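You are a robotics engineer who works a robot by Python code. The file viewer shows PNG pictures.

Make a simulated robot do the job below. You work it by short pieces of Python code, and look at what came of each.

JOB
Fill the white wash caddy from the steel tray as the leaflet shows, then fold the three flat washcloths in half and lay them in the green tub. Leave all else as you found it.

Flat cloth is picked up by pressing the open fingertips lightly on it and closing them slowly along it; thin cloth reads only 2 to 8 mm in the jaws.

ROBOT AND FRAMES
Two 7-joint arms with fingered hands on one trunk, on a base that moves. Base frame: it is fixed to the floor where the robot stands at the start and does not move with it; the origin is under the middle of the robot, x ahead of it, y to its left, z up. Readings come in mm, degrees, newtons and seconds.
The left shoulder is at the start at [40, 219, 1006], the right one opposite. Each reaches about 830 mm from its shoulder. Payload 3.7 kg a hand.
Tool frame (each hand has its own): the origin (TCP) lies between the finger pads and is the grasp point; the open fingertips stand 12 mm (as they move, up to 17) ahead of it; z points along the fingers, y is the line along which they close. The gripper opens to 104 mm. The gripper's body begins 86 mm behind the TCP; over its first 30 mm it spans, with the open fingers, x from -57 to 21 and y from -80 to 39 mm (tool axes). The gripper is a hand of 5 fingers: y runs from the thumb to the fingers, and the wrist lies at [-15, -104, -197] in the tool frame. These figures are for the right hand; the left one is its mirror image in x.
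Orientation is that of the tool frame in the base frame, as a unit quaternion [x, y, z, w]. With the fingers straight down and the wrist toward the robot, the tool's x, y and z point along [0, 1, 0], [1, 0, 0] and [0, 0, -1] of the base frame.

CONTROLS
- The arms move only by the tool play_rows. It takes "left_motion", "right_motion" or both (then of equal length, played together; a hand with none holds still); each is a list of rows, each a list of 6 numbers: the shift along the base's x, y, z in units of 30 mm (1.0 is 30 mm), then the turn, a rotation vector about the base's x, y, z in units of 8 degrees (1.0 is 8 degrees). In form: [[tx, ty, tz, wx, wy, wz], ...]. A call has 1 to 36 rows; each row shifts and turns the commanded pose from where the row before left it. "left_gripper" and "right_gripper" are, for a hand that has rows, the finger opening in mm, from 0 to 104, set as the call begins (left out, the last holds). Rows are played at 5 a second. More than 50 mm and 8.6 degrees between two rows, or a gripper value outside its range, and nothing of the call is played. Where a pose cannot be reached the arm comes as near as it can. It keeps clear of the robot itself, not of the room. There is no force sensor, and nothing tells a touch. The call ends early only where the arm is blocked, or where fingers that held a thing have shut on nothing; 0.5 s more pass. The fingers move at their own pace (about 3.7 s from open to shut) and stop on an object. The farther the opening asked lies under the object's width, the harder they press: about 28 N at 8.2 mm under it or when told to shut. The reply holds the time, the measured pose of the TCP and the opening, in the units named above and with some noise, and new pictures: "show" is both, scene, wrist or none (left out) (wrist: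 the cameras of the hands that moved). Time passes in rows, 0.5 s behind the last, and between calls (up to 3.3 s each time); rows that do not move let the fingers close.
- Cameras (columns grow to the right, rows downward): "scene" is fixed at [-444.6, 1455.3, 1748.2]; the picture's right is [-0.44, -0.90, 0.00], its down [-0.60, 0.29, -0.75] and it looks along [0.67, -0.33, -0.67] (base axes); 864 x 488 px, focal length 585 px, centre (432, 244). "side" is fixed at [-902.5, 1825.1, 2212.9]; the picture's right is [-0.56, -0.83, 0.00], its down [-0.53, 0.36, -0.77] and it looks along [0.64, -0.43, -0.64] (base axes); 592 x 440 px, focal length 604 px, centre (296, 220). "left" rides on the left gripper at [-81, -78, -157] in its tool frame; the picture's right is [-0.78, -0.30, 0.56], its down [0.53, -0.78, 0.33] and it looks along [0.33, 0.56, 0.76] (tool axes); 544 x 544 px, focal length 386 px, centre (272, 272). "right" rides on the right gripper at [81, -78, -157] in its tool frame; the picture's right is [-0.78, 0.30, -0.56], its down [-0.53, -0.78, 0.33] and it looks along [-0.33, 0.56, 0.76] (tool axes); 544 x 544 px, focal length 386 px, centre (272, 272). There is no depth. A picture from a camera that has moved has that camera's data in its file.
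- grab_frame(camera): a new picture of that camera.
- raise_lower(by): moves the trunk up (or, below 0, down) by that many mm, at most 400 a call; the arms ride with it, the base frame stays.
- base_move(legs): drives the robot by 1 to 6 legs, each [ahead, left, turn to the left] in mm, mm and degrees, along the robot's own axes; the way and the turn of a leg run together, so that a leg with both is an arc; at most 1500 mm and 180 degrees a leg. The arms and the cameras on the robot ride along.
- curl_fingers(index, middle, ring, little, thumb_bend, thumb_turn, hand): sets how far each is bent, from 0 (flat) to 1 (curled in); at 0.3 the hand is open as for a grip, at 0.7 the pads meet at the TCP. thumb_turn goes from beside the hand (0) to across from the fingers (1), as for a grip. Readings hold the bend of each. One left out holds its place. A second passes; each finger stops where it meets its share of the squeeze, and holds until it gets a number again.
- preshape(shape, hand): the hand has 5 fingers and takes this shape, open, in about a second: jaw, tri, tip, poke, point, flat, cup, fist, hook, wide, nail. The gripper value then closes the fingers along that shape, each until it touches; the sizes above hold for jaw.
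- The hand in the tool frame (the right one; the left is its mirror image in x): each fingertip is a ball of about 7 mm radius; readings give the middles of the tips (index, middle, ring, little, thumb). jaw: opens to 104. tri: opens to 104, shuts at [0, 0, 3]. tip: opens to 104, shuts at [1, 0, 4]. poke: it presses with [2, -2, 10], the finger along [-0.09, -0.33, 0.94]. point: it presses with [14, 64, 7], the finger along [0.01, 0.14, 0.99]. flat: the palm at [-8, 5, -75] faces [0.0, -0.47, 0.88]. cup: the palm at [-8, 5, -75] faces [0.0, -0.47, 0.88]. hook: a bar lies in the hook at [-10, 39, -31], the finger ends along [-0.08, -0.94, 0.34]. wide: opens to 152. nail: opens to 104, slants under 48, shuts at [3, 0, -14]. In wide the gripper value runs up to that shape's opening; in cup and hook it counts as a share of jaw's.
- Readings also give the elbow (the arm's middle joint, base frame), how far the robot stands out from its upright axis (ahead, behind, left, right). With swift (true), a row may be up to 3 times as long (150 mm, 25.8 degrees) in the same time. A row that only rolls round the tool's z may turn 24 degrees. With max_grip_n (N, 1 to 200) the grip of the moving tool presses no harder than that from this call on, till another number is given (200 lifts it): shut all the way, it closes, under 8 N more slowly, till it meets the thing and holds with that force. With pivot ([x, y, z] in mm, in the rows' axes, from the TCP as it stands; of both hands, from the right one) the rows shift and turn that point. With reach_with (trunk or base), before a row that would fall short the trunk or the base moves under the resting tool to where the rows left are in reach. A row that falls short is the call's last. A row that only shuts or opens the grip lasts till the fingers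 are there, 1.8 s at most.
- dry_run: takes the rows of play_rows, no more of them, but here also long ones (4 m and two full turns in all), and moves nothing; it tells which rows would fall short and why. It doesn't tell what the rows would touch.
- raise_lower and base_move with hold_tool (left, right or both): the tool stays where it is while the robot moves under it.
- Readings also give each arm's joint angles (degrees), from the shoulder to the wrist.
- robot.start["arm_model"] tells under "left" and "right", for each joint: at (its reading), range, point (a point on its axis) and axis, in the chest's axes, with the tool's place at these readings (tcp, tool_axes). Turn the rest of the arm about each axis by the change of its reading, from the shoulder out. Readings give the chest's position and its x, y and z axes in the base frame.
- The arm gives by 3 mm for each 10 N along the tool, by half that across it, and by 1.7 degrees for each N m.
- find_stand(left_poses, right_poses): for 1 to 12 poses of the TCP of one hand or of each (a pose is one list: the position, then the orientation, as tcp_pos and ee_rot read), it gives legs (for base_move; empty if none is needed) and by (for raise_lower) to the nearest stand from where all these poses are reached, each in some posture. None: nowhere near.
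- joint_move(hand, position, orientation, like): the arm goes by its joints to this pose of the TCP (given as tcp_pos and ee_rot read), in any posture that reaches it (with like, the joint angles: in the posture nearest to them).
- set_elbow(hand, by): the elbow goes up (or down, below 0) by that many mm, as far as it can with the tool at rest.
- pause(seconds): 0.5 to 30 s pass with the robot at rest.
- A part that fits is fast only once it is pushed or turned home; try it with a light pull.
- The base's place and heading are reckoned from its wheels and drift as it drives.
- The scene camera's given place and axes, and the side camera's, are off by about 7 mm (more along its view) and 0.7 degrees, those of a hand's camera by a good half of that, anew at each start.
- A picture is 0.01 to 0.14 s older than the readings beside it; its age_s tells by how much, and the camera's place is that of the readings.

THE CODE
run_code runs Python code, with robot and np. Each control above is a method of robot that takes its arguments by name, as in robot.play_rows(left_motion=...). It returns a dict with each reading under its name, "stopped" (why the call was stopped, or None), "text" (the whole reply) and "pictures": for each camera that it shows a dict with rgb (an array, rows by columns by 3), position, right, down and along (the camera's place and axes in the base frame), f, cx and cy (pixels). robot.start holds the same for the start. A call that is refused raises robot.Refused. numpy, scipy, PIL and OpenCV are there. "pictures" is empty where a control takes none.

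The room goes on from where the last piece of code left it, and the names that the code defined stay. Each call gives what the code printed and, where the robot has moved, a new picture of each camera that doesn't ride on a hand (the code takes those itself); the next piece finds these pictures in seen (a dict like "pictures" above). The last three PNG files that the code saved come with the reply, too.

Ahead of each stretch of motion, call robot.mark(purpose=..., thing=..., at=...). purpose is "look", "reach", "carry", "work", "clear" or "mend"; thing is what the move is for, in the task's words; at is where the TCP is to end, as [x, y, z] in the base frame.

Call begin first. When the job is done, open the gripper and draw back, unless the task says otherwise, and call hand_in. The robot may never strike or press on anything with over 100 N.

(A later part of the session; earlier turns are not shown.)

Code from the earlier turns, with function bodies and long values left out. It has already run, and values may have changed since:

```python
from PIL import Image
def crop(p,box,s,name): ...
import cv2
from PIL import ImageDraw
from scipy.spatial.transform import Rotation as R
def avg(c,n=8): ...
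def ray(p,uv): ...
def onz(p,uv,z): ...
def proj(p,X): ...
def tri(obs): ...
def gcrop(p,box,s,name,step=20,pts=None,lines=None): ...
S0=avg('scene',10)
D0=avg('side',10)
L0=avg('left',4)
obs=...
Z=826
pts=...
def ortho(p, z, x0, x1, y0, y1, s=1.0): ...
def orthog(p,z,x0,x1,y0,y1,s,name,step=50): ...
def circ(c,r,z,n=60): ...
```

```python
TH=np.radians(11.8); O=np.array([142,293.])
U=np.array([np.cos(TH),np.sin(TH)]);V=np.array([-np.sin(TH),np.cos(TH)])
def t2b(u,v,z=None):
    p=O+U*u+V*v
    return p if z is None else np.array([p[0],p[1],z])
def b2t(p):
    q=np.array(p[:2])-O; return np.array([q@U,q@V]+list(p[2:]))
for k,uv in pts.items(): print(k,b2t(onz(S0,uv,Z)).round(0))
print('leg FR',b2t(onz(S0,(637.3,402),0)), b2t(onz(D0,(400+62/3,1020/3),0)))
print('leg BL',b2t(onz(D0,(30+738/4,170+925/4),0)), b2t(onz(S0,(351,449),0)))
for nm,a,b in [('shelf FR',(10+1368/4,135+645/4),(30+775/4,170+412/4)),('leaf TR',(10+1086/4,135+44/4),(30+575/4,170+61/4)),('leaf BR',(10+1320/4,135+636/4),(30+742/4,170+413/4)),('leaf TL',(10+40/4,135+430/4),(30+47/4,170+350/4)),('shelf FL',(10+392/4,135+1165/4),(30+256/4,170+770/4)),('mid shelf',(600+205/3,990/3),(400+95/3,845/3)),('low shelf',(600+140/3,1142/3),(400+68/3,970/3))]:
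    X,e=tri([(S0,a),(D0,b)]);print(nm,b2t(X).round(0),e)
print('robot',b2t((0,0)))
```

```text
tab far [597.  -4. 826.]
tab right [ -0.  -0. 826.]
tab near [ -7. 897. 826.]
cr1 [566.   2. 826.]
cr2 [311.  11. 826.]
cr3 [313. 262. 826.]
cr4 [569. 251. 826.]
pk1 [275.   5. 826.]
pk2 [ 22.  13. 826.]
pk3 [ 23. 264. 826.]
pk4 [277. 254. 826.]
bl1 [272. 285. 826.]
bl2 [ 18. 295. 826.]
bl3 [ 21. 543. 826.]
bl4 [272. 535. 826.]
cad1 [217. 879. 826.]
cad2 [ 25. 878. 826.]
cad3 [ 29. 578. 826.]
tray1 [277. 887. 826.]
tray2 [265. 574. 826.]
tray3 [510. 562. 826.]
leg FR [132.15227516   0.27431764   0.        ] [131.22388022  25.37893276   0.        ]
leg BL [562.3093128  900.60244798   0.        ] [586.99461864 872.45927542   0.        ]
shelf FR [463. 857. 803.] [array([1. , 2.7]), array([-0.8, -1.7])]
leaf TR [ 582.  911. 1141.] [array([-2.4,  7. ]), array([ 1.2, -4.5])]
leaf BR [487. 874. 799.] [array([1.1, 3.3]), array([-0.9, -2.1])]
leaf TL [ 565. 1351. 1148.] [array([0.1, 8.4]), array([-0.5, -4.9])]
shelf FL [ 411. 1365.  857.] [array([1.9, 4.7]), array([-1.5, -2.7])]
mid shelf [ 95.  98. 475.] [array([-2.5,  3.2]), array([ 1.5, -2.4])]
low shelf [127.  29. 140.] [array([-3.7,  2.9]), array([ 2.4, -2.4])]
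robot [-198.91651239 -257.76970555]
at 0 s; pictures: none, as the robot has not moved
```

```python
def onu(p,uv,u):
    o,d=ray(p,uv); s=(u-(o[:2]-O)@U)/(d[:2]@U); return o+d*s
for uw in (605,620):
    X=onu(D0,(30+83/4,170+598/4),uw); print('shelf BL',b2t(X).round(0))
    print(' FR',b2t(onz(S0,(10+1368/4,135+645/4),X[2])).round(0),' FL',b2t(onz(S0,(10+392/4,135+1165/4),X[2])).round(0), 'leafBR',b2t(onz(S0,(10+1320/4,135+636/4),X[2])).round(0))
    print(' leaf TR',b2t(onu(S0,(10+1086/4,135+44/4),uw-15)).round(0))
AM=robot.start['arm_model']
def fk(h,q):
    m=AM[h]; Rm=np.eye(3); t=np.zeros(3); P_=[]
    for i in range(7):
        a=np.array(m['axis'][i]);a=a/np.linalg.norm(a);p=np.array(m['point'][i])
        P_.append(Rm@p+t)
        Ri=R.from_rotvec(a*np.radians(q[i]-m['at'][i])).as_matrix()
        t=t+Rm@(p-Ri@p); Rm=Rm@Ri
    return Rm@np.array(m['tcp'])+t, Rm@np.array(m['tool_axes']).T, P_
from scipy.optimize import least_squares
def Rdown(yaw,tilt=0,roll=0):
    # yaw about base z (0: fingers ahead), tilt>0: the fingers point ahead, roll>0: to the left
    R0=np.array([[0,1,0],[1,0,0],[0,0,-1.]]).T
    return R.from_euler('z',yaw,degrees=True).as_matrix()@R.from_euler('y',-tilt,degrees=True).as_matrix()@R.from_euler('x',roll,degrees=True).as_matrix()@R0
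def ik(h,p,Rt,q0=None):
    rg=np.array(AM[h]['range']);mid=rg.mean(1);hw=(rg[:,1]-rg[:,0])/2
    q0=np.array(AM[h]['at'] if q0 is None else q0,float)
    def f(q):
        a,b,_=fk(h,q); return np.r_[a-p,R.from_matrix(b@Rt.T).as_rotvec()*300,1.0*((q-mid)/hw)**3]
    s=least_squares(f,np.clip(q0,rg[:,0]+.1,rg[:,1]-.1),bounds=(rg[:,0],rg[:,1]))
    return s.x,np.linalg.norm(s.fun[:6])
ub,vb=-230,500
for zc in (1106,1200):
  print('chest',zc)
  for (u,v,z,yaw) in [(480,640,945,0),(480,640,945,-45),(460,820,850,0),(460,820,850,-90),(460,820,850,60),(70,760,850,0),(80,630,850,0),(80,630,850,-60),(180,830,950,0),(180,830,1100,0),(180,620,920,45),(180,620,920,-45)]:
    q,e=ik('left',np.array([u-ub,v-vb,z-zc]),Rdown(yaw)); print((u,v,z,yaw),q.round(0),round(e,1),(fk('left',q)[2][3]+[ub,vb,zc]).round(0))
```

```text
shelf BL [ 605. 1378.  879.]
 FR [407. 887. 879.]  FL [ 404. 1362.  879.] leafBR [427. 903. 879.]
 leaf TR [ 590.  901. 1148.]
shelf BL [ 620. 1375.  863.]
 FR [420. 881. 863.]  FL [ 417. 1364.  863.] leafBR [441. 897. 863.]
 leaf TR [ 605.  895. 1138.]
chest 1106
(480, 640, 945, 0) [-66. 147.  57.  80.  82. -42.  56.] 80.7 [  65.  876. 1210.]
(480, 640, 945, -45) [-66. 147.  53.  71. 133. -34. -26.] 82.1 [  65.  876. 1208.]
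(460, 820, 850, 0) [ 71.  35. -62.  54.  58. -59.  16.] 0.0 [  67.  887. 1031.]
(460, 820, 850, -90) [  83.   21.  -64.    8.  101.  -88. -104.] 70.8 [ 112.  812. 1081.]
(460, 820, 850, 60) [ 81.  20. -79.  39.  42. -81.  82.] 0.0 [ 111.  809. 1062.]
(70, 760, 850, 0) [   2.   17.   15.  144.   27. -114.    7.] 44.2 [-161.  816.  806.]
(80, 630, 850, 0) [-66. 147.  49. 144.  46. -73. 121.] 33.2 [  65.  877. 1207.]
(80, 630, 850, -60) [ 53.  66. -65. 142.  65. -59.  14.] 0.0 [ -68. 1000. 1027.]
(180, 830, 950, 0) [-10. 106.  11. 129.  73. -54.  53.] 0.0 [-155. 1021. 1193.]
(180, 830, 1100, 0) [ -5. 113.  30. 118.  99. -70.  39.] 0.0 [-163. 1006. 1237.]
(180, 620, 920, 45) [-66. 147.  69. 127.  76. -95. 136.] 31.6 [  65.  874. 1213.]
(180, 620, 920, -45) [-49. 134.  43. 127.  79. -30.  40.] 0.0 [  -8.  936. 1248.]
chest 1200
(480, 640, 945, 0) [-66. 147.  45.  86.  73. -31.  68.] 108.9 [  65.  878. 1300.]
(480, 640, 945, -45) [ 80.   6. -51.  15.  77. -62. -46.] 0.1 [ 124.  737. 1158.]
(460, 820, 850, 0) [ 61.  30. -54.  45.  52. -50.  11.] 0.0 [  65.  860. 1076.]
(460, 820, 850, -90) [  75.   20.  -66.    8.  105.  -80. -109.] 82.2 [ 106.  809. 1131.]
(460, 820, 850, 60) [ 70.  12. -65.  23.  27. -70.  79.] 0.0 [ 108.  766. 1104.]
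(70, 760, 850, 0) [  4.  78. -46. 144.  12. -65.  76.] 1.1 [-171. 1024. 1121.]
(80, 630, 850, 0) [ -9.  17. -29. 142. -10. -94.  31.] 0.0 [-223.  799.  896.]
(80, 630, 850, -60) [ 30.  61. -60. 134.  51. -53.   6.] 0.0 [ -98.  986. 1060.]
(180, 830, 950, 0) [ 41.  84. -50. 129.  52. -60.  52.] 0.0 [-150. 1031. 1174.]
(180, 830, 1100, 0) [ -5. 108.  17. 127.  84. -60.  47.] 0.0 [-162. 1017. 1301.]
(180, 620, 920, 45) [-66. 147.  52. 129.  65. -80. 142.] 62.7 [  65.  876. 1302.]
(180, 620, 920, -45) [ 57.  54. -69. 125.  57. -60.  25.] 0.0 [ -18.  964. 1100.]
at 0 s; pictures: none, as the robot has not moved
```

```python
def ikm(h,p,Rt):
    best=None
    for q0 in ([40,40,-50,90,50,-60,10],[20,80,-20,110,70,-70,50],[60,20,-60,50,40,-60,40]):
        q0=np.array(q0,float)
        if h=='right': q0=q0*np.array([1,1,1,1,-1,-1,-1])
        q,e=ik(h,p,Rt,q0)
        rg=np.array(AM[h]['range']); m=np.min(np.minimum(q-rg[:,0],rg[:,1]-q))
        sc=e-0.01*m
        if best is None or sc<best[0]: best=(sc,q,e,m)
    return best[1:]
keys=[(480,650,945,0),(455,820,855,-10),(475,730,855,0),(400,860,900,0),(70,760,860,0),(80,630,860,0),(80,630,860,-90),(180,830,950,0),(110,830,910,0),(180,620,920,-30),(180,760,930,-90),(110,830,1050,0)]
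import time
for ub,vb,hd,zc in [(-200,500,0,1180),(-200,400,0,1180),(-200,600,0,1180),(-200,500,0,1100),(-240,500,-20,1180)]:
    print(ub,vb,hd,zc)
    Rz=R.from_euler('z',-hd,degrees=True).as_matrix()
    for (u,v,z,yaw) in keys:
        q,e,m=ikm('left',Rz@np.array([u-ub,v-vb,z-zc]),Rdown(yaw-hd)); print('  ',(u,v,z,yaw),q.round(0),round(e,1),round(m),(Rz.T@fk('left',q)[2][3]+[ub,vb,zc]).round(0))
```

```text
-200 500 0 1180
   (480, 650, 945, 0) [ 78.  24. -74.  64.  52. -66.  42.] 0.0 47 [ 132.  828. 1124.]
   (455, 820, 855, -10) [ 59.  39. -55.  60.  60. -53.   5.] 0.0 58 [  66.  905. 1061.]
   (475, 730, 855, 0) [ 64.  29. -63.  61.  46. -57.  32.] 0.0 52 [ 100.  857. 1063.]
   (400, 860, 900, 0) [ 61.  55. -62.  81.  58. -58.  26.] 0.0 57 [  17.  967. 1095.]
   (70, 760, 860, 0) [-12.  83. -28. 144.  18. -58.  75.] 39.1 0 [-154. 1031. 1129.]
   (80, 630, 860, 0) [  -9.   10.  -30.  144.  -16. -100.   26.] 28.5 0 [-195.  763.  868.]
   (80, 630, 860, -90) [ 41.  63. -64. 132.  80. -57. -31.] 0.0 12 [ -47.  991. 1066.]
   (180, 830, 950, 0) [ 19.  92. -28. 135.  55. -58.  55.] 0.0 9 [-144. 1034. 1190.]
   (110, 830, 910, 0) [ 12. 108. -44. 144.  31. -41.  79.] 4.8 0 [-164. 1023. 1266.]
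   (180, 620, 920, -30) [ 65.  55. -78. 136.  46. -70.  52.] 0.0 8 [  19.  968. 1102.]
   (180, 760, 930, -90) [ 53.  71. -56. 109. 111. -72. -60.] 0.0 35 [ -59. 1012. 1119.]
   (110, 830, 1050, 0) [ 48. 112. -37. 144.  84. -58.  46.] 6.4 0 [-230. 1015. 1266.]
-200 400 0 1180
   (480, 650, 945, 0) [ 75.  34. -69.  64.  56. -63.  30.] 0.0 52 [ 106.  779. 1119.]
   (455, 820, 855, -10) [ 59.  40. -44.  44.  67. -54. -19.] 0.0 42 [  65.  809. 1065.]
   (475, 730, 855, 0) [ 62.  36. -56.  54.  53. -53.  15.] 0.0 52 [  81.  789. 1065.]
   (400, 860, 900, 0) [ 58.  57. -53.  67.  68. -55.   5.] 0.0 60 [   2.  876. 1095.]
   (70, 760, 860, 0) [ 26. 108. -74. 142.   7. -35.  89.] 0.0 2 [-190.  925. 1256.]
   (80, 630, 860, 0) [-18.  32.  -3. 144.  17. -86.  28.] 39.7 0 [-224.  786.  920.]
   (80, 630, 860, -90) [ 19.  78. -40. 127.  99. -56. -57.] 0.0 17 [-121.  925. 1113.]
   (180, 830, 950, 0) [ 42. 104. -56. 122.  71. -39.  33.] 0.0 22 [-192.  929. 1234.]
   (110, 830, 910, 0) [ 40. 114. -72. 131.  54. -24.  47.] 0.0 13 [-228.  914. 1271.]
   (180, 620, 920, -30) [ 47.  75. -58. 134.  57. -58.  32.] 0.0 10 [ -80.  919. 1122.]
   (180, 760, 930, -90) [ 47.  78. -50.  97. 118. -80. -78.] 0.0 35 [ -92.  924. 1136.]
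   (110, 830, 1050, 0) [ 79. 116. -68. 131.  90. -61.  19.] 0.0 13 [-278.  911. 1213.]
-200 600 0 1180
   (480, 650, 945, 0) [ 80.  10. -78.  56.  50. -67.  49.] 0.0 33 [ 152.  854. 1133.]
   (455, 820, 855, -10) [ 62.  33. -62.  67.  51. -56.  22.] 0.0 56 [  87.  974. 1058.]
   (475, 730, 855, 0) [ 67.  19. -70.  59.  41. -60.  43.] 0.0 42 [ 124.  903. 1067.]
   (400, 860, 900, 0) [ 66.  47. -69.  88.  50. -63.  43.] 0.0 52 [  51. 1038. 1094.]
   (70, 760, 860, 0) [-11.  16. -25. 144.  -8. -97.  27.] 44.4 0 [-201.  899.  876.]
   (80, 630, 860, 0) [ -12.   -5.  -46.  139.  -36. -101.   24.] 0.0 5 [-210.  774.  870.]
   (80, 630, 860, -90) [ 51.  43. -75. 130.  66. -61. -10.] 0.0 14 [  32. 1020. 1030.]
   (180, 830, 950, 0) [ 70.  71. -77. 141.  46. -78.  73.] 0.0 3 [ -47. 1112. 1146.]
   (110, 830, 910, 0) [   2.   12.    5.  144.   15. -112.    8.] 39.1 0 [-132.  885.  872.]
   (180, 620, 920, -30) [ 77.  34. -90. 130.  42. -76.  70.] 0.0 14 [ 106.  978. 1118.]
   (180, 760, 930, -90) [ 61.  59. -65. 115. 101. -67. -42.] 0.0 29 [-1.000e+00  1.081e+03  1.103e+03]
   (110, 830, 1050, 0) [  66.   68.  -39.  144.   76. -102.   66.] 37.6 0 [ -33. 1106. 1142.]
-200 500 0 1100
   (480, 650, 945, 0) [ 89.  24. -79.  63.  61. -70.  41.] 0.0 45 [ 137.  830. 1098.]
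   (455, 820, 855, -10) [ 70.  43. -62.  65.  66. -59.   9.] 0.0 56 [  71.  923. 1028.]
   (475, 730, 855, 0) [ 74.  33. -70.  66.  54. -63.  34.] 0.0 52 [ 108.  874. 1033.]
   (400, 860, 900, 0) [ 75.  57. -68.  83.  65. -64.  26.] 0.0 51 [  22.  974. 1061.]
   (70, 760, 860, 0) [   2.   26.   19.  144.   40. -115.   14.] 69.9 0 [-132.  861.  819.]
   (80, 630, 860, 0) [  59.   36.  -73.  144.   40. -115.   89.] 58.1 0 [ 74. 887. 970.]
   (80, 630, 860, -90) [ 58.  66. -65. 137.  93. -62. -24.] 0.0 7 [ -30.  998. 1031.]
   (180, 830, 950, 0) [ 11. 102.  -6. 135.  74. -59.  52.] 0.0 9 [-153. 1028. 1169.]
   (110, 830, 910, 0) [ 37. 112. -45. 144.  67. -47.  54.] 14.7 0 [-212. 1017. 1193.]
   (180, 620, 920, -30) [ 86.  56. -82. 137.  63. -72.  55.] 0.0 7 [  32.  970. 1093.]
   (180, 760, 930, -90) [ 71.  73. -62. 109. 118. -79. -55.] 0.0 35 [ -51. 1014. 1074.]
   (110, 830, 1050, 0) [ 47. 110. -17. 138. 100. -71.  42.] 0.0 6 [-225. 1016. 1186.]
-240 500 -20 1180
   (480, 650, 945, 0) [ 74.  52. -71.  76.  53. -66.  46.] 0.0 49 [ 144.  845. 1128.]
   (455, 820, 855, -10) [ 42.  65. -43.  69.  67. -49.   9.] 0.0 66 [  70.  918. 1082.]
   (475, 730, 855, 0) [ 54.  56. -57.  72.  50. -55.  38.] 0.0 60 [ 109.  875. 1079.]
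   (400, 860, 900, 0) [ 34.  82. -42.  87.  65. -49.  31.] 0.0 57 [  21.  968. 1141.]
   (70, 760, 860, 0) [-51. 131. -39. 144. -35. -63. 167.] 46.2 0 [ 110.  868. 1293.]
   (80, 630, 860, 0) [-13.  31. -21. 144.  -6. -99.  52.] 57.8 0 [-114.  853.  908.]
   (80, 630, 860, -90) [ 15.  91. -48. 138.  85. -34. -31.] 0.0 6 [  -5.  983. 1176.]
   (180, 830, 950, 0) [ 58. 121. -79. 138.  54. -42.  60.] 0.0 6 [-147.  997. 1263.]
   (110, 830, 910, 0) [ 15. 130. -75. 144. -14. -27. 130.] 8.6 0 [ -84.  944. 1367.]
   (180, 620, 920, -30) [ 39.  82. -54. 143.  44. -63.  57.] 0.0 1 [  22.  968. 1143.]
   (180, 760, 930, -90) [ 66. 101. -80. 113. 125. -59. -72.] 0.0 31 [ -55.  999. 1202.]
   (110, 830, 1050, 0) [ 91. 134. -71. 144.  87. -71.  33.] 10.2 0 [-238.  989. 1183.]
at 0 s; pictures: none, as the robot has not moved
```

```python
for ub,vb,hd,zc in [(-250,450,0,1180),(-265,480,0,1170),(-250,400,0,1170)]:
    print(ub,vb,hd,zc)
    Rz=R.from_euler('z',-hd,degrees=True).as_matrix()
    for (u,v,z,yaw) in keys+[(480,650,1090,0),(460,820,860,-45)]:
        q,e,m=ikm('left',Rz@np.array([u-ub,v-vb,z-zc]),Rdown(yaw-hd)); print('  ',(u,v,z,yaw),q.round(0),round(e,1),round(m),(Rz.T@fk('left',q)[2][3]+[ub,vb,zc]).round(0))
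gcrop(S0,(330,190,520,360),8,'a.png')
gcrop(S0,(400,290,600,450),7,'b.png')
```

```text
-250 450 0 1180
   (480, 650, 945, 0) [ 79.  17. -66.  40.  54. -59.  23.] 0.0 38 [  93.  744. 1129.]
   (455, 820, 855, -10) [ 70.  23. -39.  18.  61. -51. -28.] 0.0 16 [  73.  782. 1095.]
   (475, 730, 855, 0) [ 70.  19. -56.  29.  53. -49.   7.] 0.0 27 [  79.  757. 1085.]
   (400, 860, 900, 0) [ 64.  46. -56.  58.  63. -56.   7.] 0.0 56 [   2.  885. 1091.]
   (70, 760, 860, 0) [ 15.  92. -51. 141.  22. -51.  77.] 0.0 3 [-197.  985. 1182.]
   (80, 630, 860, 0) [ 22.  54. -52. 144.  16. -90.  68.] 3.0 0 [-123.  914. 1001.]
   (80, 630, 860, -90) [ 41.  65. -58. 121.  93. -60. -47.] 0.0 23 [-105.  948. 1077.]
   (180, 830, 950, 0) [ 36.  87. -42. 120.  63. -56.  40.] 0.0 24 [-182.  983. 1168.]
   (110, 830, 910, 0) [ 30. 102. -54. 131.  49. -39.  56.] 0.0 13 [-224.  981. 1229.]
   (180, 620, 920, -30) [ 61.  61. -69. 126.  55. -63.  37.] 0.0 18 [ -57.  935. 1104.]
   (180, 760, 930, -90) [ 60.  67. -60.  92. 114. -79. -71.] 0.0 36 [ -85.  953. 1121.]
   (110, 830, 1050, 0) [ 51. 105. -42. 132.  83. -59.  36.] 0.0 12 [-257.  976. 1238.]
   (480, 650, 1090, 0) [ 95.  15. -71.  34.  65. -70.  18.] 0.0 32 [  99.  732. 1215.]
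   (460, 820, 860, -45) [ 76.  24. -65.   8. 105. -61. -74.] 42.7 6 [  80.  779. 1119.]
-265 480 0 1170
   (480, 650, 945, 0) [ 82.   9. -66.  27.  55. -57.  19.] 0.0 25 [  89.  728. 1136.]
   (455, 820, 855, -10) [ 75.  17. -33.   8.  54. -49. -30.] 0.9 6 [  75.  779. 1108.]
   (475, 730, 855, 0) [ 74.  11. -56.  16.  55. -46.   4.] 0.0 14 [  81.  742. 1097.]
   (400, 860, 900, 0) [ 67.  43. -58.  57.  61. -57.  10.] 0.0 55 [   3.  901. 1086.]
   (70, 760, 860, 0) [ 20.  83. -49. 142.  27. -62.  72.] 0.0 2 [-195. 1010. 1127.]
   (80, 630, 860, 0) [ 58.  53. -87. 142.  23. -90.  88.] 0.0 2 [ -49.  937. 1061.]
   (80, 630, 860, -90) [ 48.  60. -63. 120.  91. -61. -41.] 0.0 24 [ -89.  963. 1062.]
   (180, 830, 950, 0) [ 55.  82. -57. 121.  60. -62.  44.] 0.0 23 [-168. 1009. 1144.]
   (110, 830, 910, 0) [ 22.  96. -40. 133.  50. -48.  57.] 0.0 11 [-218. 1014. 1194.]
   (180, 620, 920, -30) [ 67.  54. -74. 123.  54. -65.  40.] 0.0 21 [ -39.  944. 1098.]
   (180, 760, 930, -90) [ 64.  63. -63.  92. 113. -78. -67.] 0.0 37 [ -78.  972. 1110.]
   (110, 830, 1050, 0) [ 26. 104. -16. 132.  82. -61.  44.] 0.0 12 [-240. 1006. 1243.]
   (480, 650, 1090, 0) [ 99.   0. -61.   8.  58. -66.   7.] 1.3 6 [  86.  682. 1230.]
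   (460, 820, 860, -45) [ 77.  21. -65.   8. 104. -60. -71.] 44.5 6 [  72.  795. 1114.]
-250 400 0 1170
   (480, 650, 945, 0) [ 79.  22. -64.  39.  57. -60.  16.] 0.0 37 [  87.  717. 1122.]
   (455, 820, 855, -10) [ 75.  25. -48.   8.  76. -49. -39.] 10.5 6 [  77.  737. 1109.]
   (475, 730, 855, 0) [ 72.  20. -50.  22.  56. -48.  -4.] 0.0 20 [  81.  713. 1088.]
   (400, 860, 900, 0) [ 66.  46. -51.  49.  67. -57.  -5.] 0.0 47 [   5.  836. 1088.]
   (70, 760, 860, 0) [ 24. 102. -61. 137.  26. -37.  75.] 0.0 7 [-222.  931. 1221.]
   (80, 630, 860, 0) [  5.  59. -28. 144.  24. -82.  58.] 7.3 0 [-179.  886. 1004.]
   (80, 630, 860, -90) [ 34.  72. -49. 119. 101. -63. -57.] 0.0 25 [-135.  914. 1085.]
   (180, 830, 950, 0) [ 26.  94. -34. 114.  73. -48.  30.] 0.0 30 [-201.  934. 1190.]
   (110, 830, 910, 0) [ 37. 106. -61. 124.  63. -32.  40.] 0.0 20 [-246.  926. 1235.]
   (180, 620, 920, -30) [ 57.  69. -63. 125.  62. -59.  27.] 0.0 19 [ -95.  906. 1107.]
   (180, 760, 930, -90) [ 63.  70. -62.  85. 117. -84. -79.] 0.0 31 [ -95.  909. 1123.]
   (110, 830, 1050, 0) [ 63. 107. -53. 124.  89. -60.  23.] 0.0 20 [-275.  925. 1218.]
   (480, 650, 1090, 0) [ 96.  18. -68.  30.  65. -70.  11.] 0.0 28 [  95.  698. 1210.]
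   (460, 820, 860, -45) [ 77.  28. -61.   8. 103. -63. -77.] 57.0 6 [  73.  749. 1115.]
at 0 s; pictures: a.png, b.png
```

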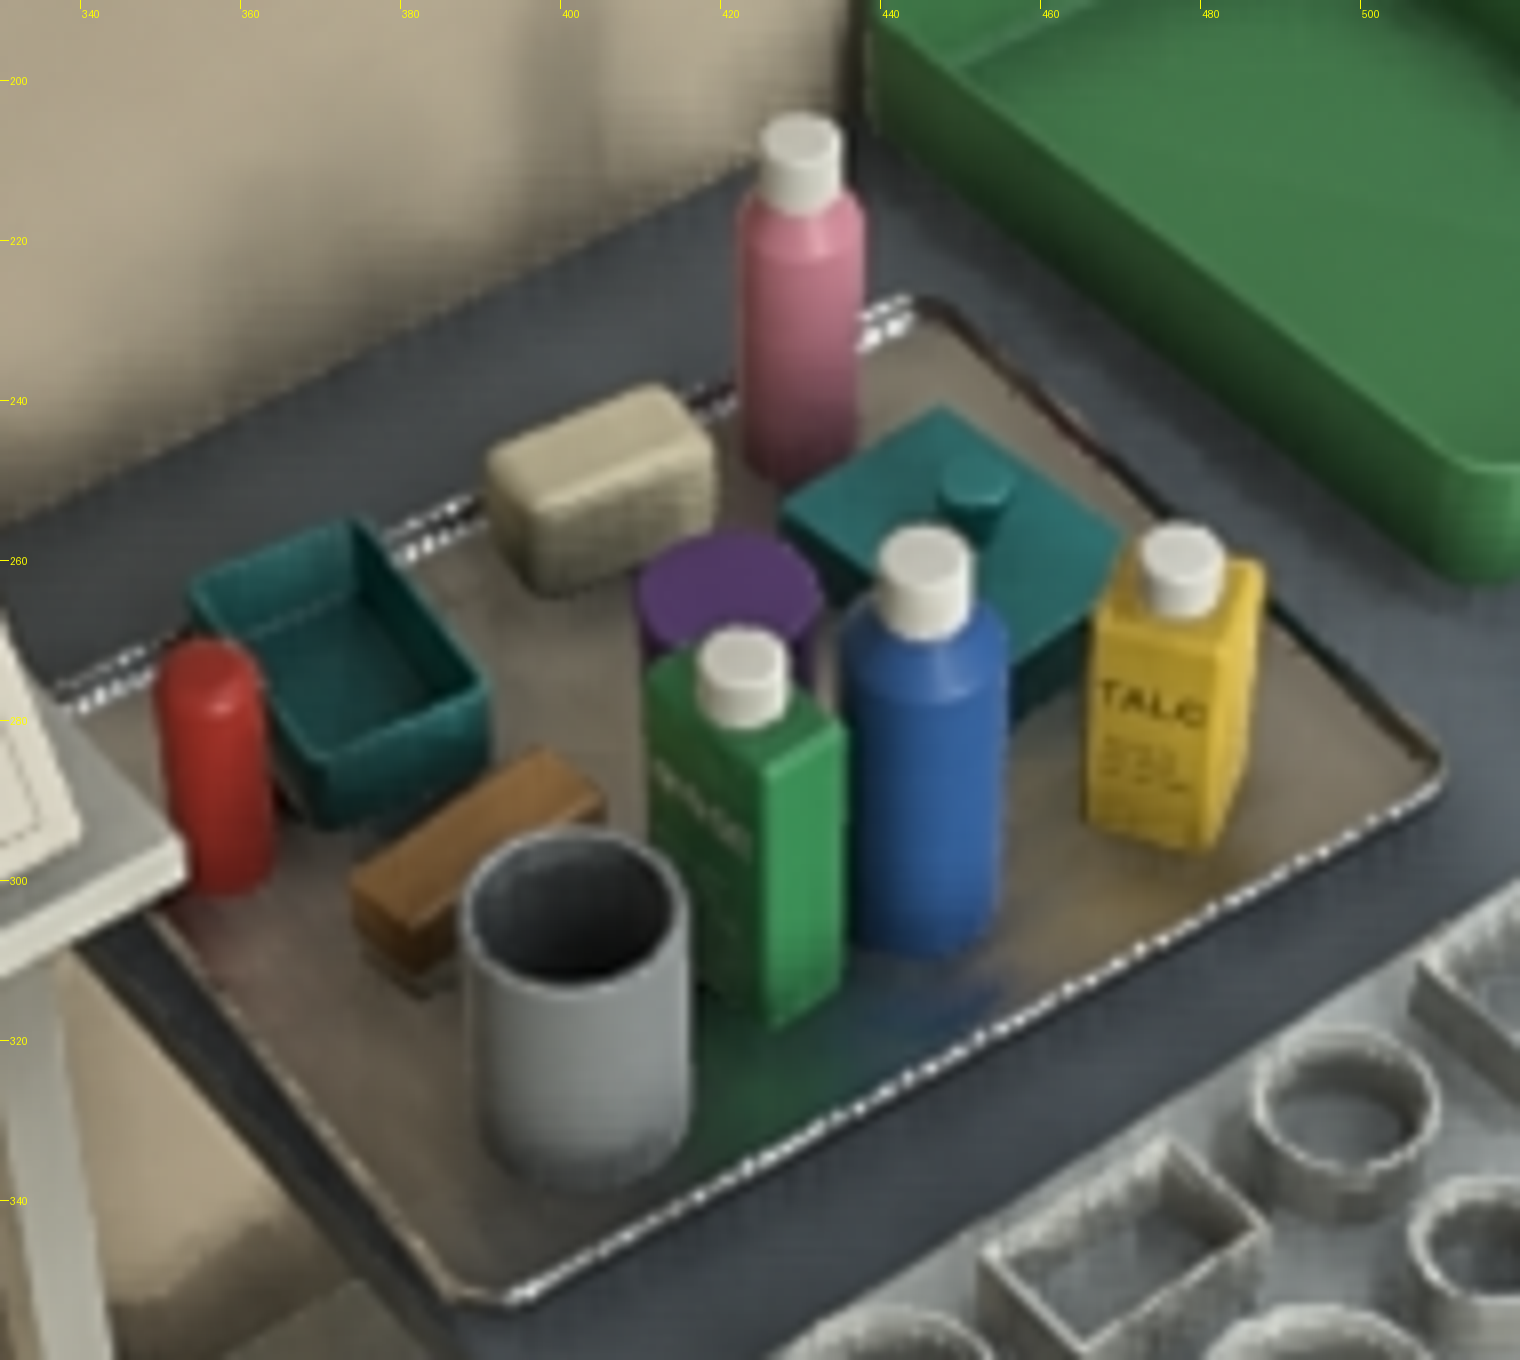

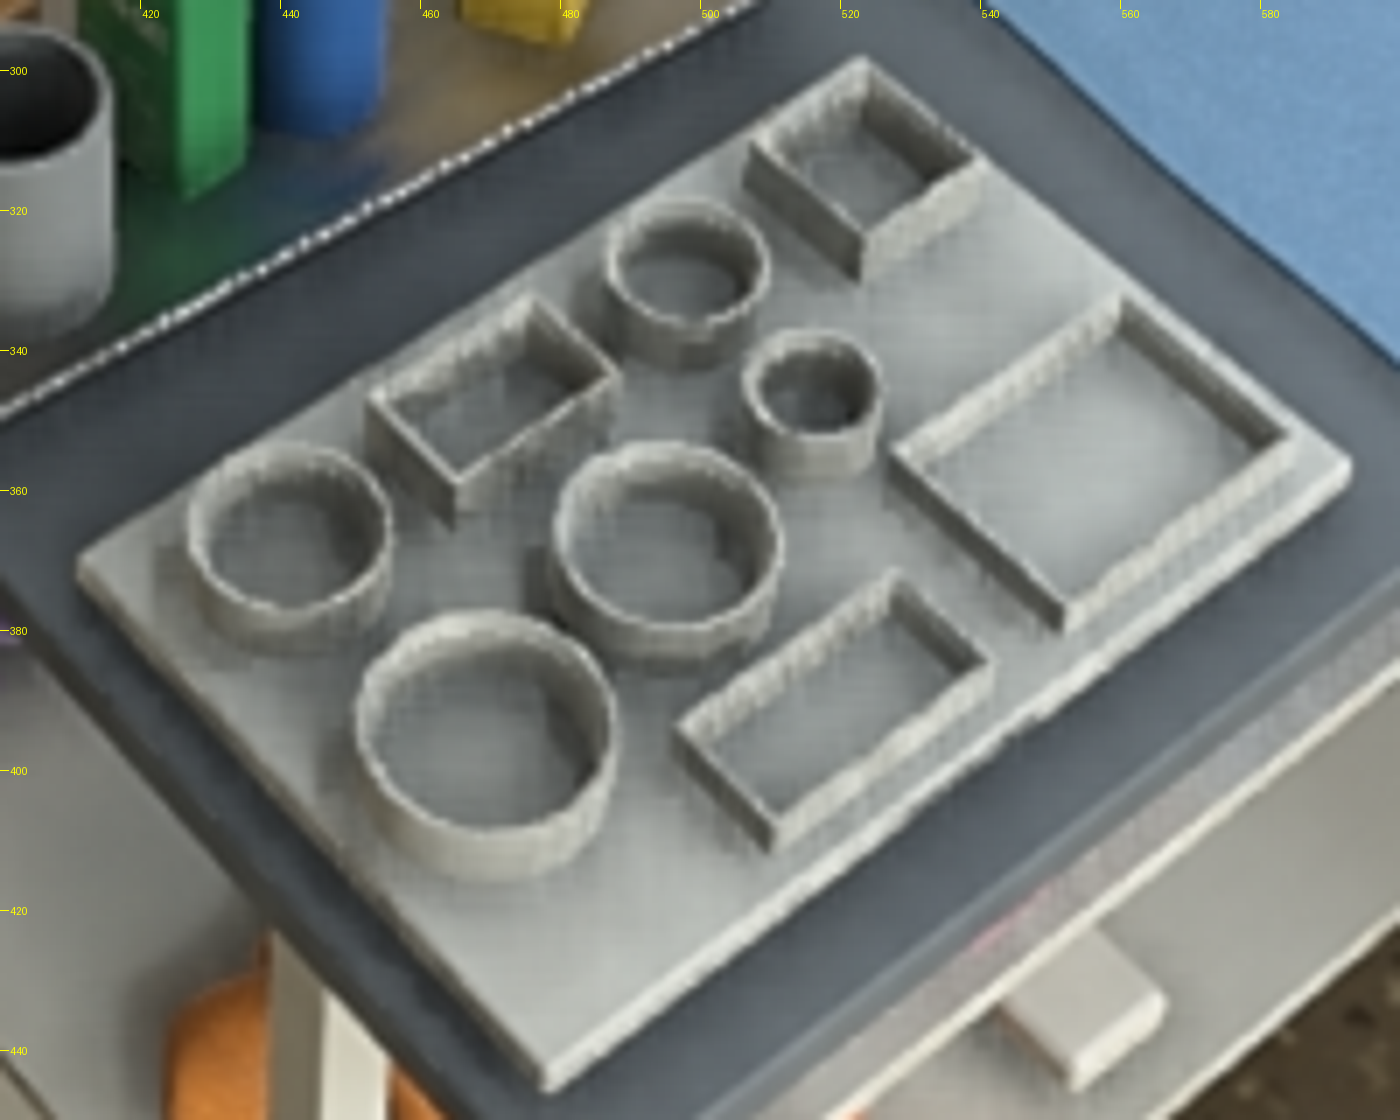

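```python
robot.mark(purpose='reach',thing='talc bottle on the steel tray',at=[305,965,935])
r=robot.raise_lower(by=170); print(r['stopped'],r['chest position'])
D=t2b(-245,440)-np.array(r['robot x, y, heading'][:2])
h=TH/2; leg=np.array([[np.cos(h),np.sin(h)],[-np.sin(h),np.cos(h)]])@D/np.sinc(h/np.pi)
print(leg)
r=robot.base_move(legs=[[float(leg[0]),float(leg[1]),11.8]]); print(r['text'])
print(b2t(r['robot x, y, heading'][:2]))
L1=avg('left',4); R1=avg('right',4)
Image.fromarray(np.hstack([L1['rgb'],R1['rgb']])).save('w.png')
```

```text
None [1.5, 2.4, 1176.1]
[-115.71155474  692.96166818]
time_s: 6.9
left_tcp_pos: [61.8, 1148.4, 1222.5]
left_ee_rot: [0.629, 0.778, -0.003, 0.0]
left_opening: 103.6
left_shape: jaw
left_bend: [0.3, 0.3, 0.3, 0.3, 0.3, 0.97]
left_fingertips: [[-6.7, 57.9, 2.5], [11.5, 58.5, 3.9], [28.4, 59.8, 0.1], [42.6, 56.6, -19.1], [-0.4, -58.7, 2.8]]
left_joint angles: [11.3, 97.6, 35.3, 111.3, 99.8, -96.5, 25.9]
left_elbow: [-256.1, 1202.1, 1232.0]
right_tcp_pos: [216.5, 787.5, 1187.3]
right_ee_rot: [0.628, 0.778, -0.001, -0.001]
right_opening: 103.6
right_shape: jaw
right_bend: [0.3, 0.3, 0.3, 0.3, 0.3, 0.97]
right_fingertips: [[6.1, 58.2, 2.6], [-11.4, 58.3, 4.6], [-28.3, 59.5, 0.1], [-43.4, 56.9, -18.9], [-0.6, -59.5, 2.0]]
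right_joint angles: [120.9, 14.9, -83.3, 101.9, -94.5, 95.8, -93.8]
right_elbow: [165.0, 460.0, 1339.2]
trunk travel left (down, up): [-413.0, 58.0]
robot x, y, heading: [-195.1, 671.1, 11.9]
stands out: [500.0, 340.0, 600.0, 330.0]
chest position: [-191.8, 677.1, 1176.1]
chest axes: [[0.9789, 0.2041, -0.0008], [-0.2041, 0.9789, -0.004], [-0.0001, 0.0041, 1.0]]
[-252.65623955  439.04537877]
at 7 s; pictures: scene, side, w.png
```

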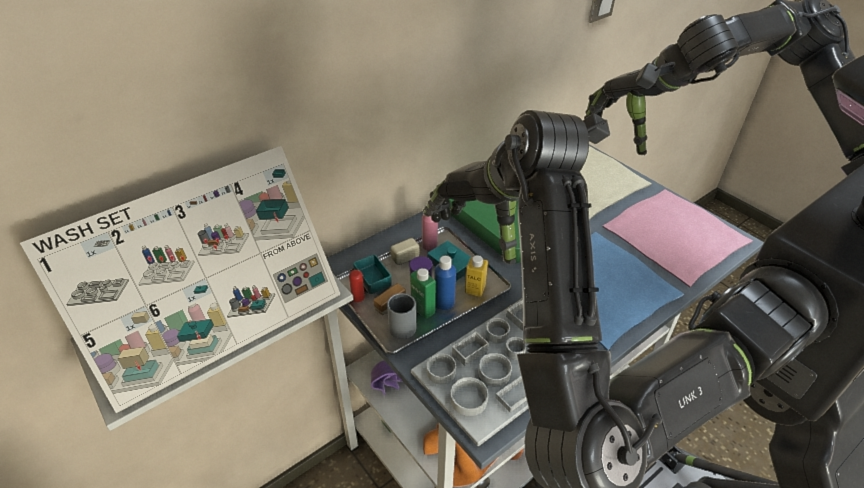

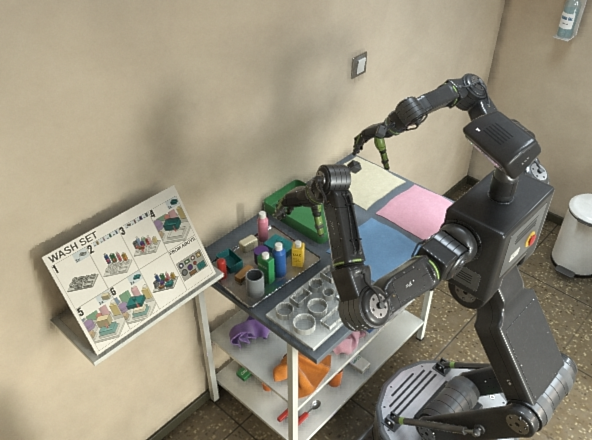

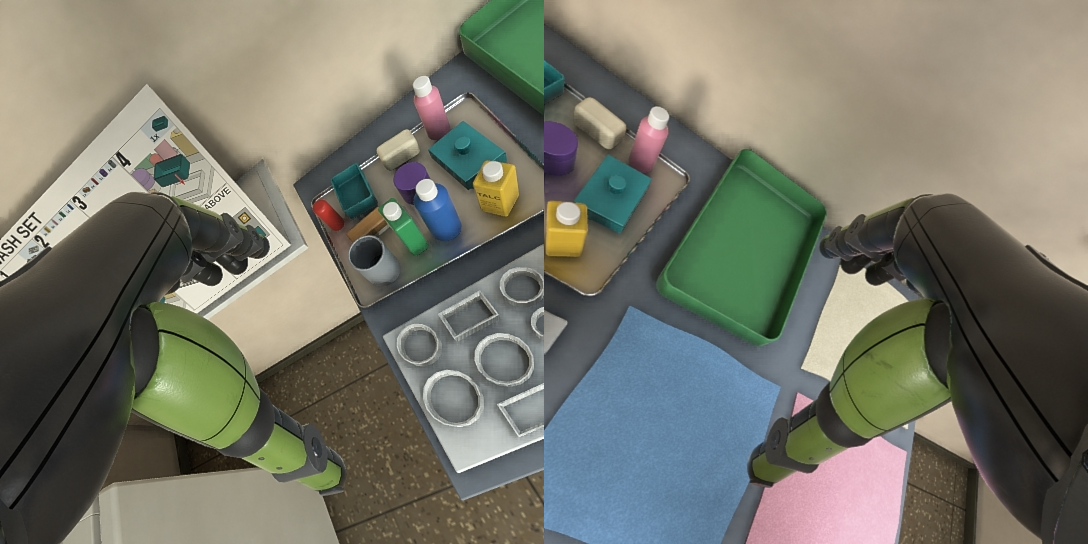

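```python
ST={'r':r}
gcrop(L1,(290,60,544,320),5.5,'a.png')
gcrop(L1,(360,240,544,510),5,'b.png')
gcrop(R1,(0,40,200,340),4.5,'c.png')
```

```text
at 7 s; pictures: a.png, b.png, c.png
```

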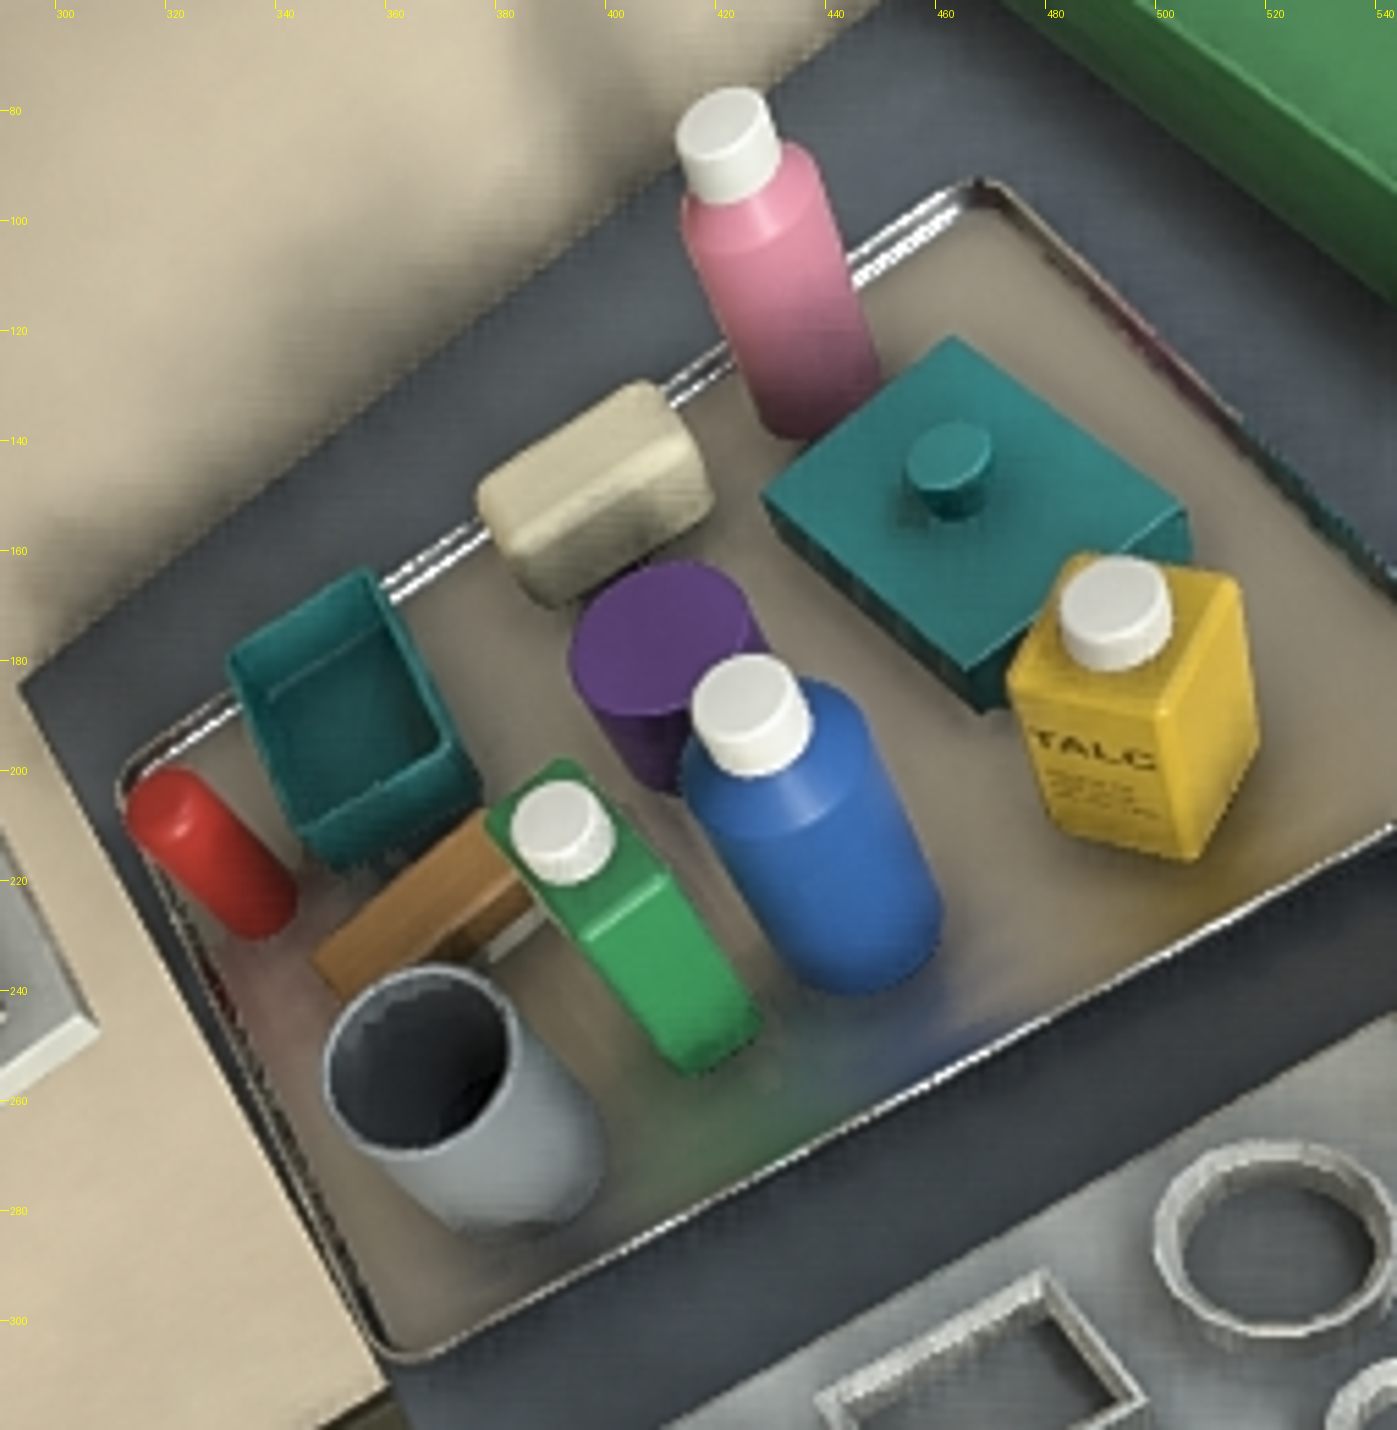

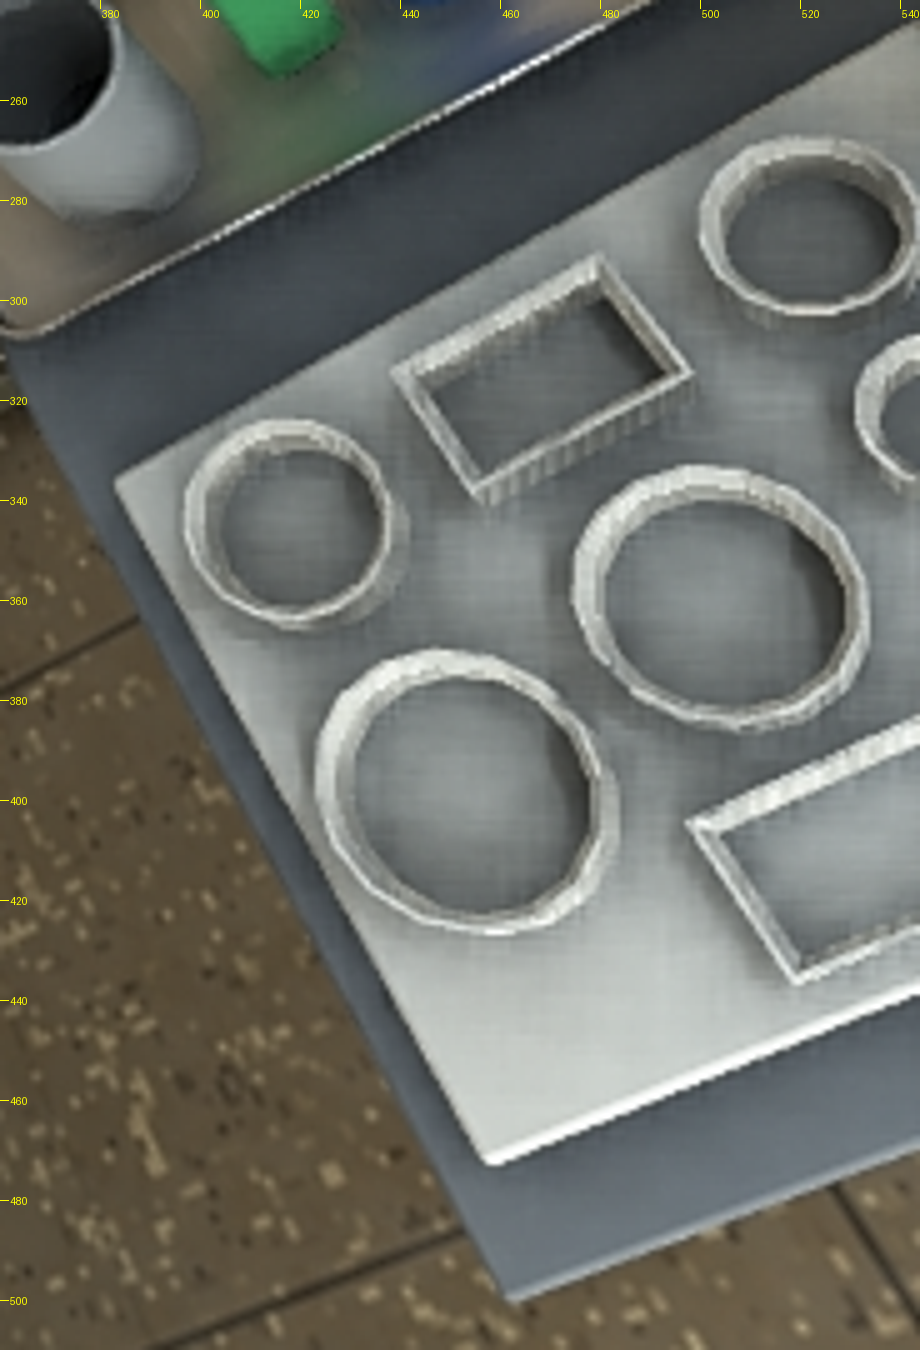

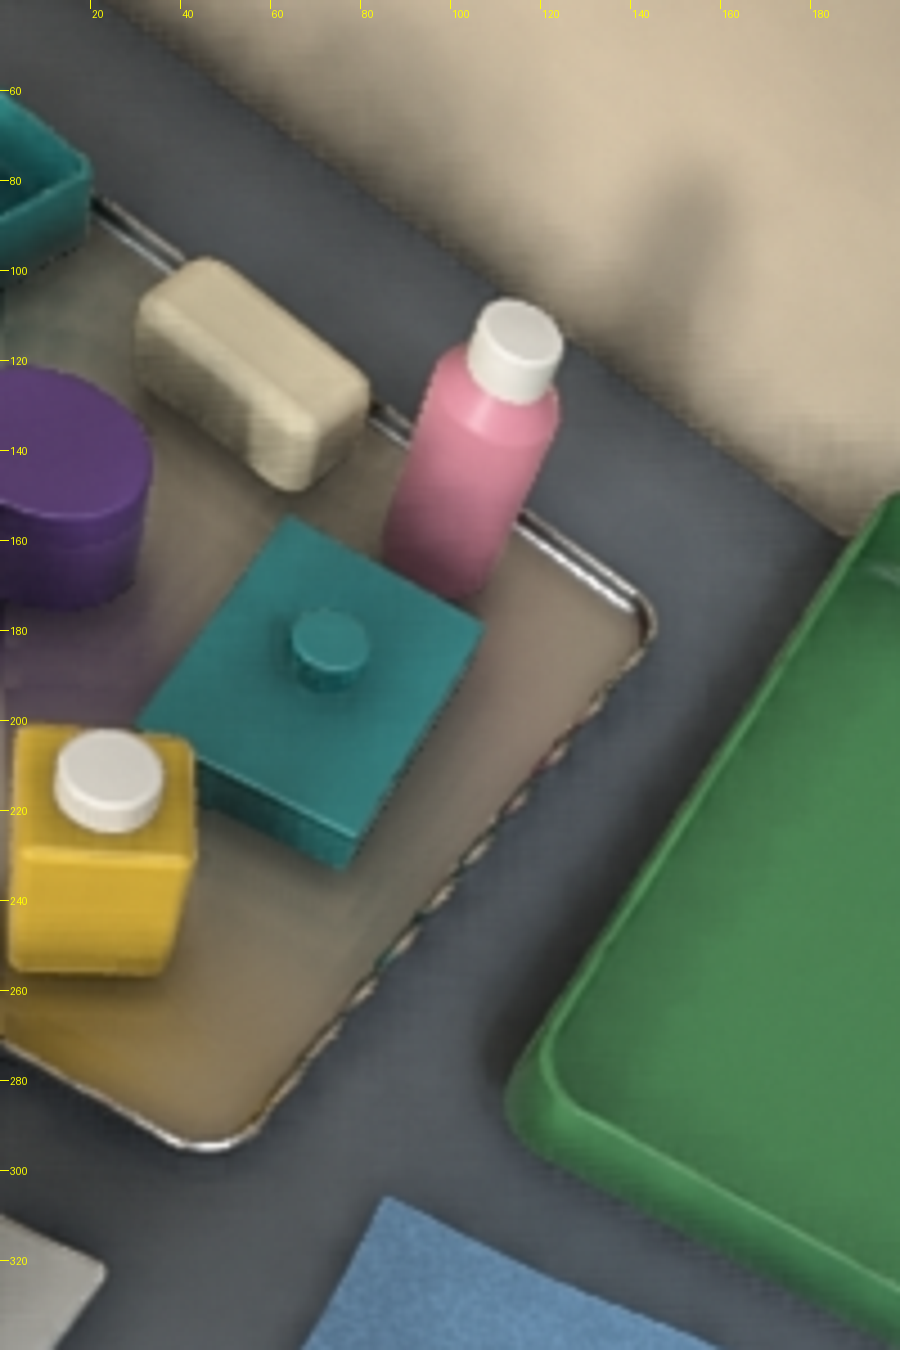

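```python
def Lp(x,y): return (290+x/5.5,60+y/5.5)
def Rp(x,y): return (x/4.5,40+y/4.5)
def Sp(x,y): return (330+x/8,190+y/8)
OB={'pinkcap':(Lp(722,124),Rp(519,333),Sp(800,140)),'talccap':(Lp(1113,596),Rp(108,770),Sp(1181,552)),'knob':(Lp(948,455),Rp(330,643),Sp(975,482)),
'lid1':(Lp(953,335),Rp(485,622),Sp(941,403)),'lid2':(Lp(761,494),Rp(290,513),Sp(779,509)),'lid4':(Lp(1186,509),Rp(349,837),Sp(1128,540)),
'talcA':(Lp(1165,712),Rp(15,856),Sp(1222,655)),'talcB':(Lp(1238,578),Rp(194,856),Sp(1264,565)),
'bluecap':(Lp(745,695),None,Sp(925,555)),'greencap':(Lp(556,820),None,Sp(743,657)),'cup':(Lp(420,1062),None,Sp(574,910)),'purple':(Lp(660,637),None,Sp(728,592))}
for k,o in OB.items():
    s=''
    if o[1] is not None:
        X,e=tri([(L1,o[0]),(R1,o[1])]); s+=f'LR {b2t(X).round(1)} {e}'
    X,e=tri([(L1,o[0]),(S0,o[2])]); s+=f' LS {b2t(X).round(1)} {e}'
    print(k,s)
```

```text
pinkcap LR [460.5 649.  936.6] [array([1.8, 1.9]), array([ 1.1, -2.7])] LS [442.6 656.5 967.4] [array([-2.4, -3.7]), array([1.1, 2.4])]
talccap LR [295.6 652.6 912.5] [array([2. , 1.5]), array([ 1. , -2.6])] LS [282.  661.3 943.6] [array([-1.2, -0.8]), array([0.6, 0.5])]
knob LR [385.8 645.7 865.7] [array([1.8, 1.5]), array([ 0.9, -2.5])] LS [369.5 654.4 898.9] [array([-1.6, -1.4]), array([0.9, 1. ])]
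lid1 LR [431.9 620.6 848.8] [array([1.2, 1.1]), array([ 0.6, -1.6])] LS [412.4 630.7 883.5] [array([-1.9, -1.9]), array([1. , 1.3])]
lid2 LR [428.4 681.6 843.5] [array([1.2, 1.1]), array([ 0.7, -1.7])] LS [412.3 687.4 875.1] [array([-1.9, -1.9]), array([1.1, 1.5])]
lid4 LR [344.1 611.4 849.1] [array([1.3, 1. ]), array([ 0.6, -1.6])] LS [335.5 623.  881.1] [array([-5.3, -3.2]), array([2.8, 2.2])]
talcA LR [271.5 657.4 898.6] [array([2. , 1.5]), array([ 1. , -2.7])] LS [261.5 664.8 926. ] [array([-1. , -0.6]), array([0.5, 0.4])]
talcB LR [292.6 629.  898.1] [array([0.9, 0.6]), array([ 0.4, -1.1])] LS [275.2 639.5 932.5] [array([-0.6, -0.4]), array([0.3, 0.2])]
bluecap  LS [296.5 731.2 970.1] [array([-2.2, -1.9]), array([1.1, 1.3])]
greencap  LS [308.6 777.  953. ] [array([-2.3, -2.2]), array([1.3, 1.5])]
cup  LS [297.9 836.2 912. ] [array([-2.2, -2.1]), array([1.5, 1.6])]
purple  LS [377.  730.9 895.7] [array([-2.1, -2.1]), array([1.2, 1.6])]
at 7 s; pictures: none, as the robot has not moved
```

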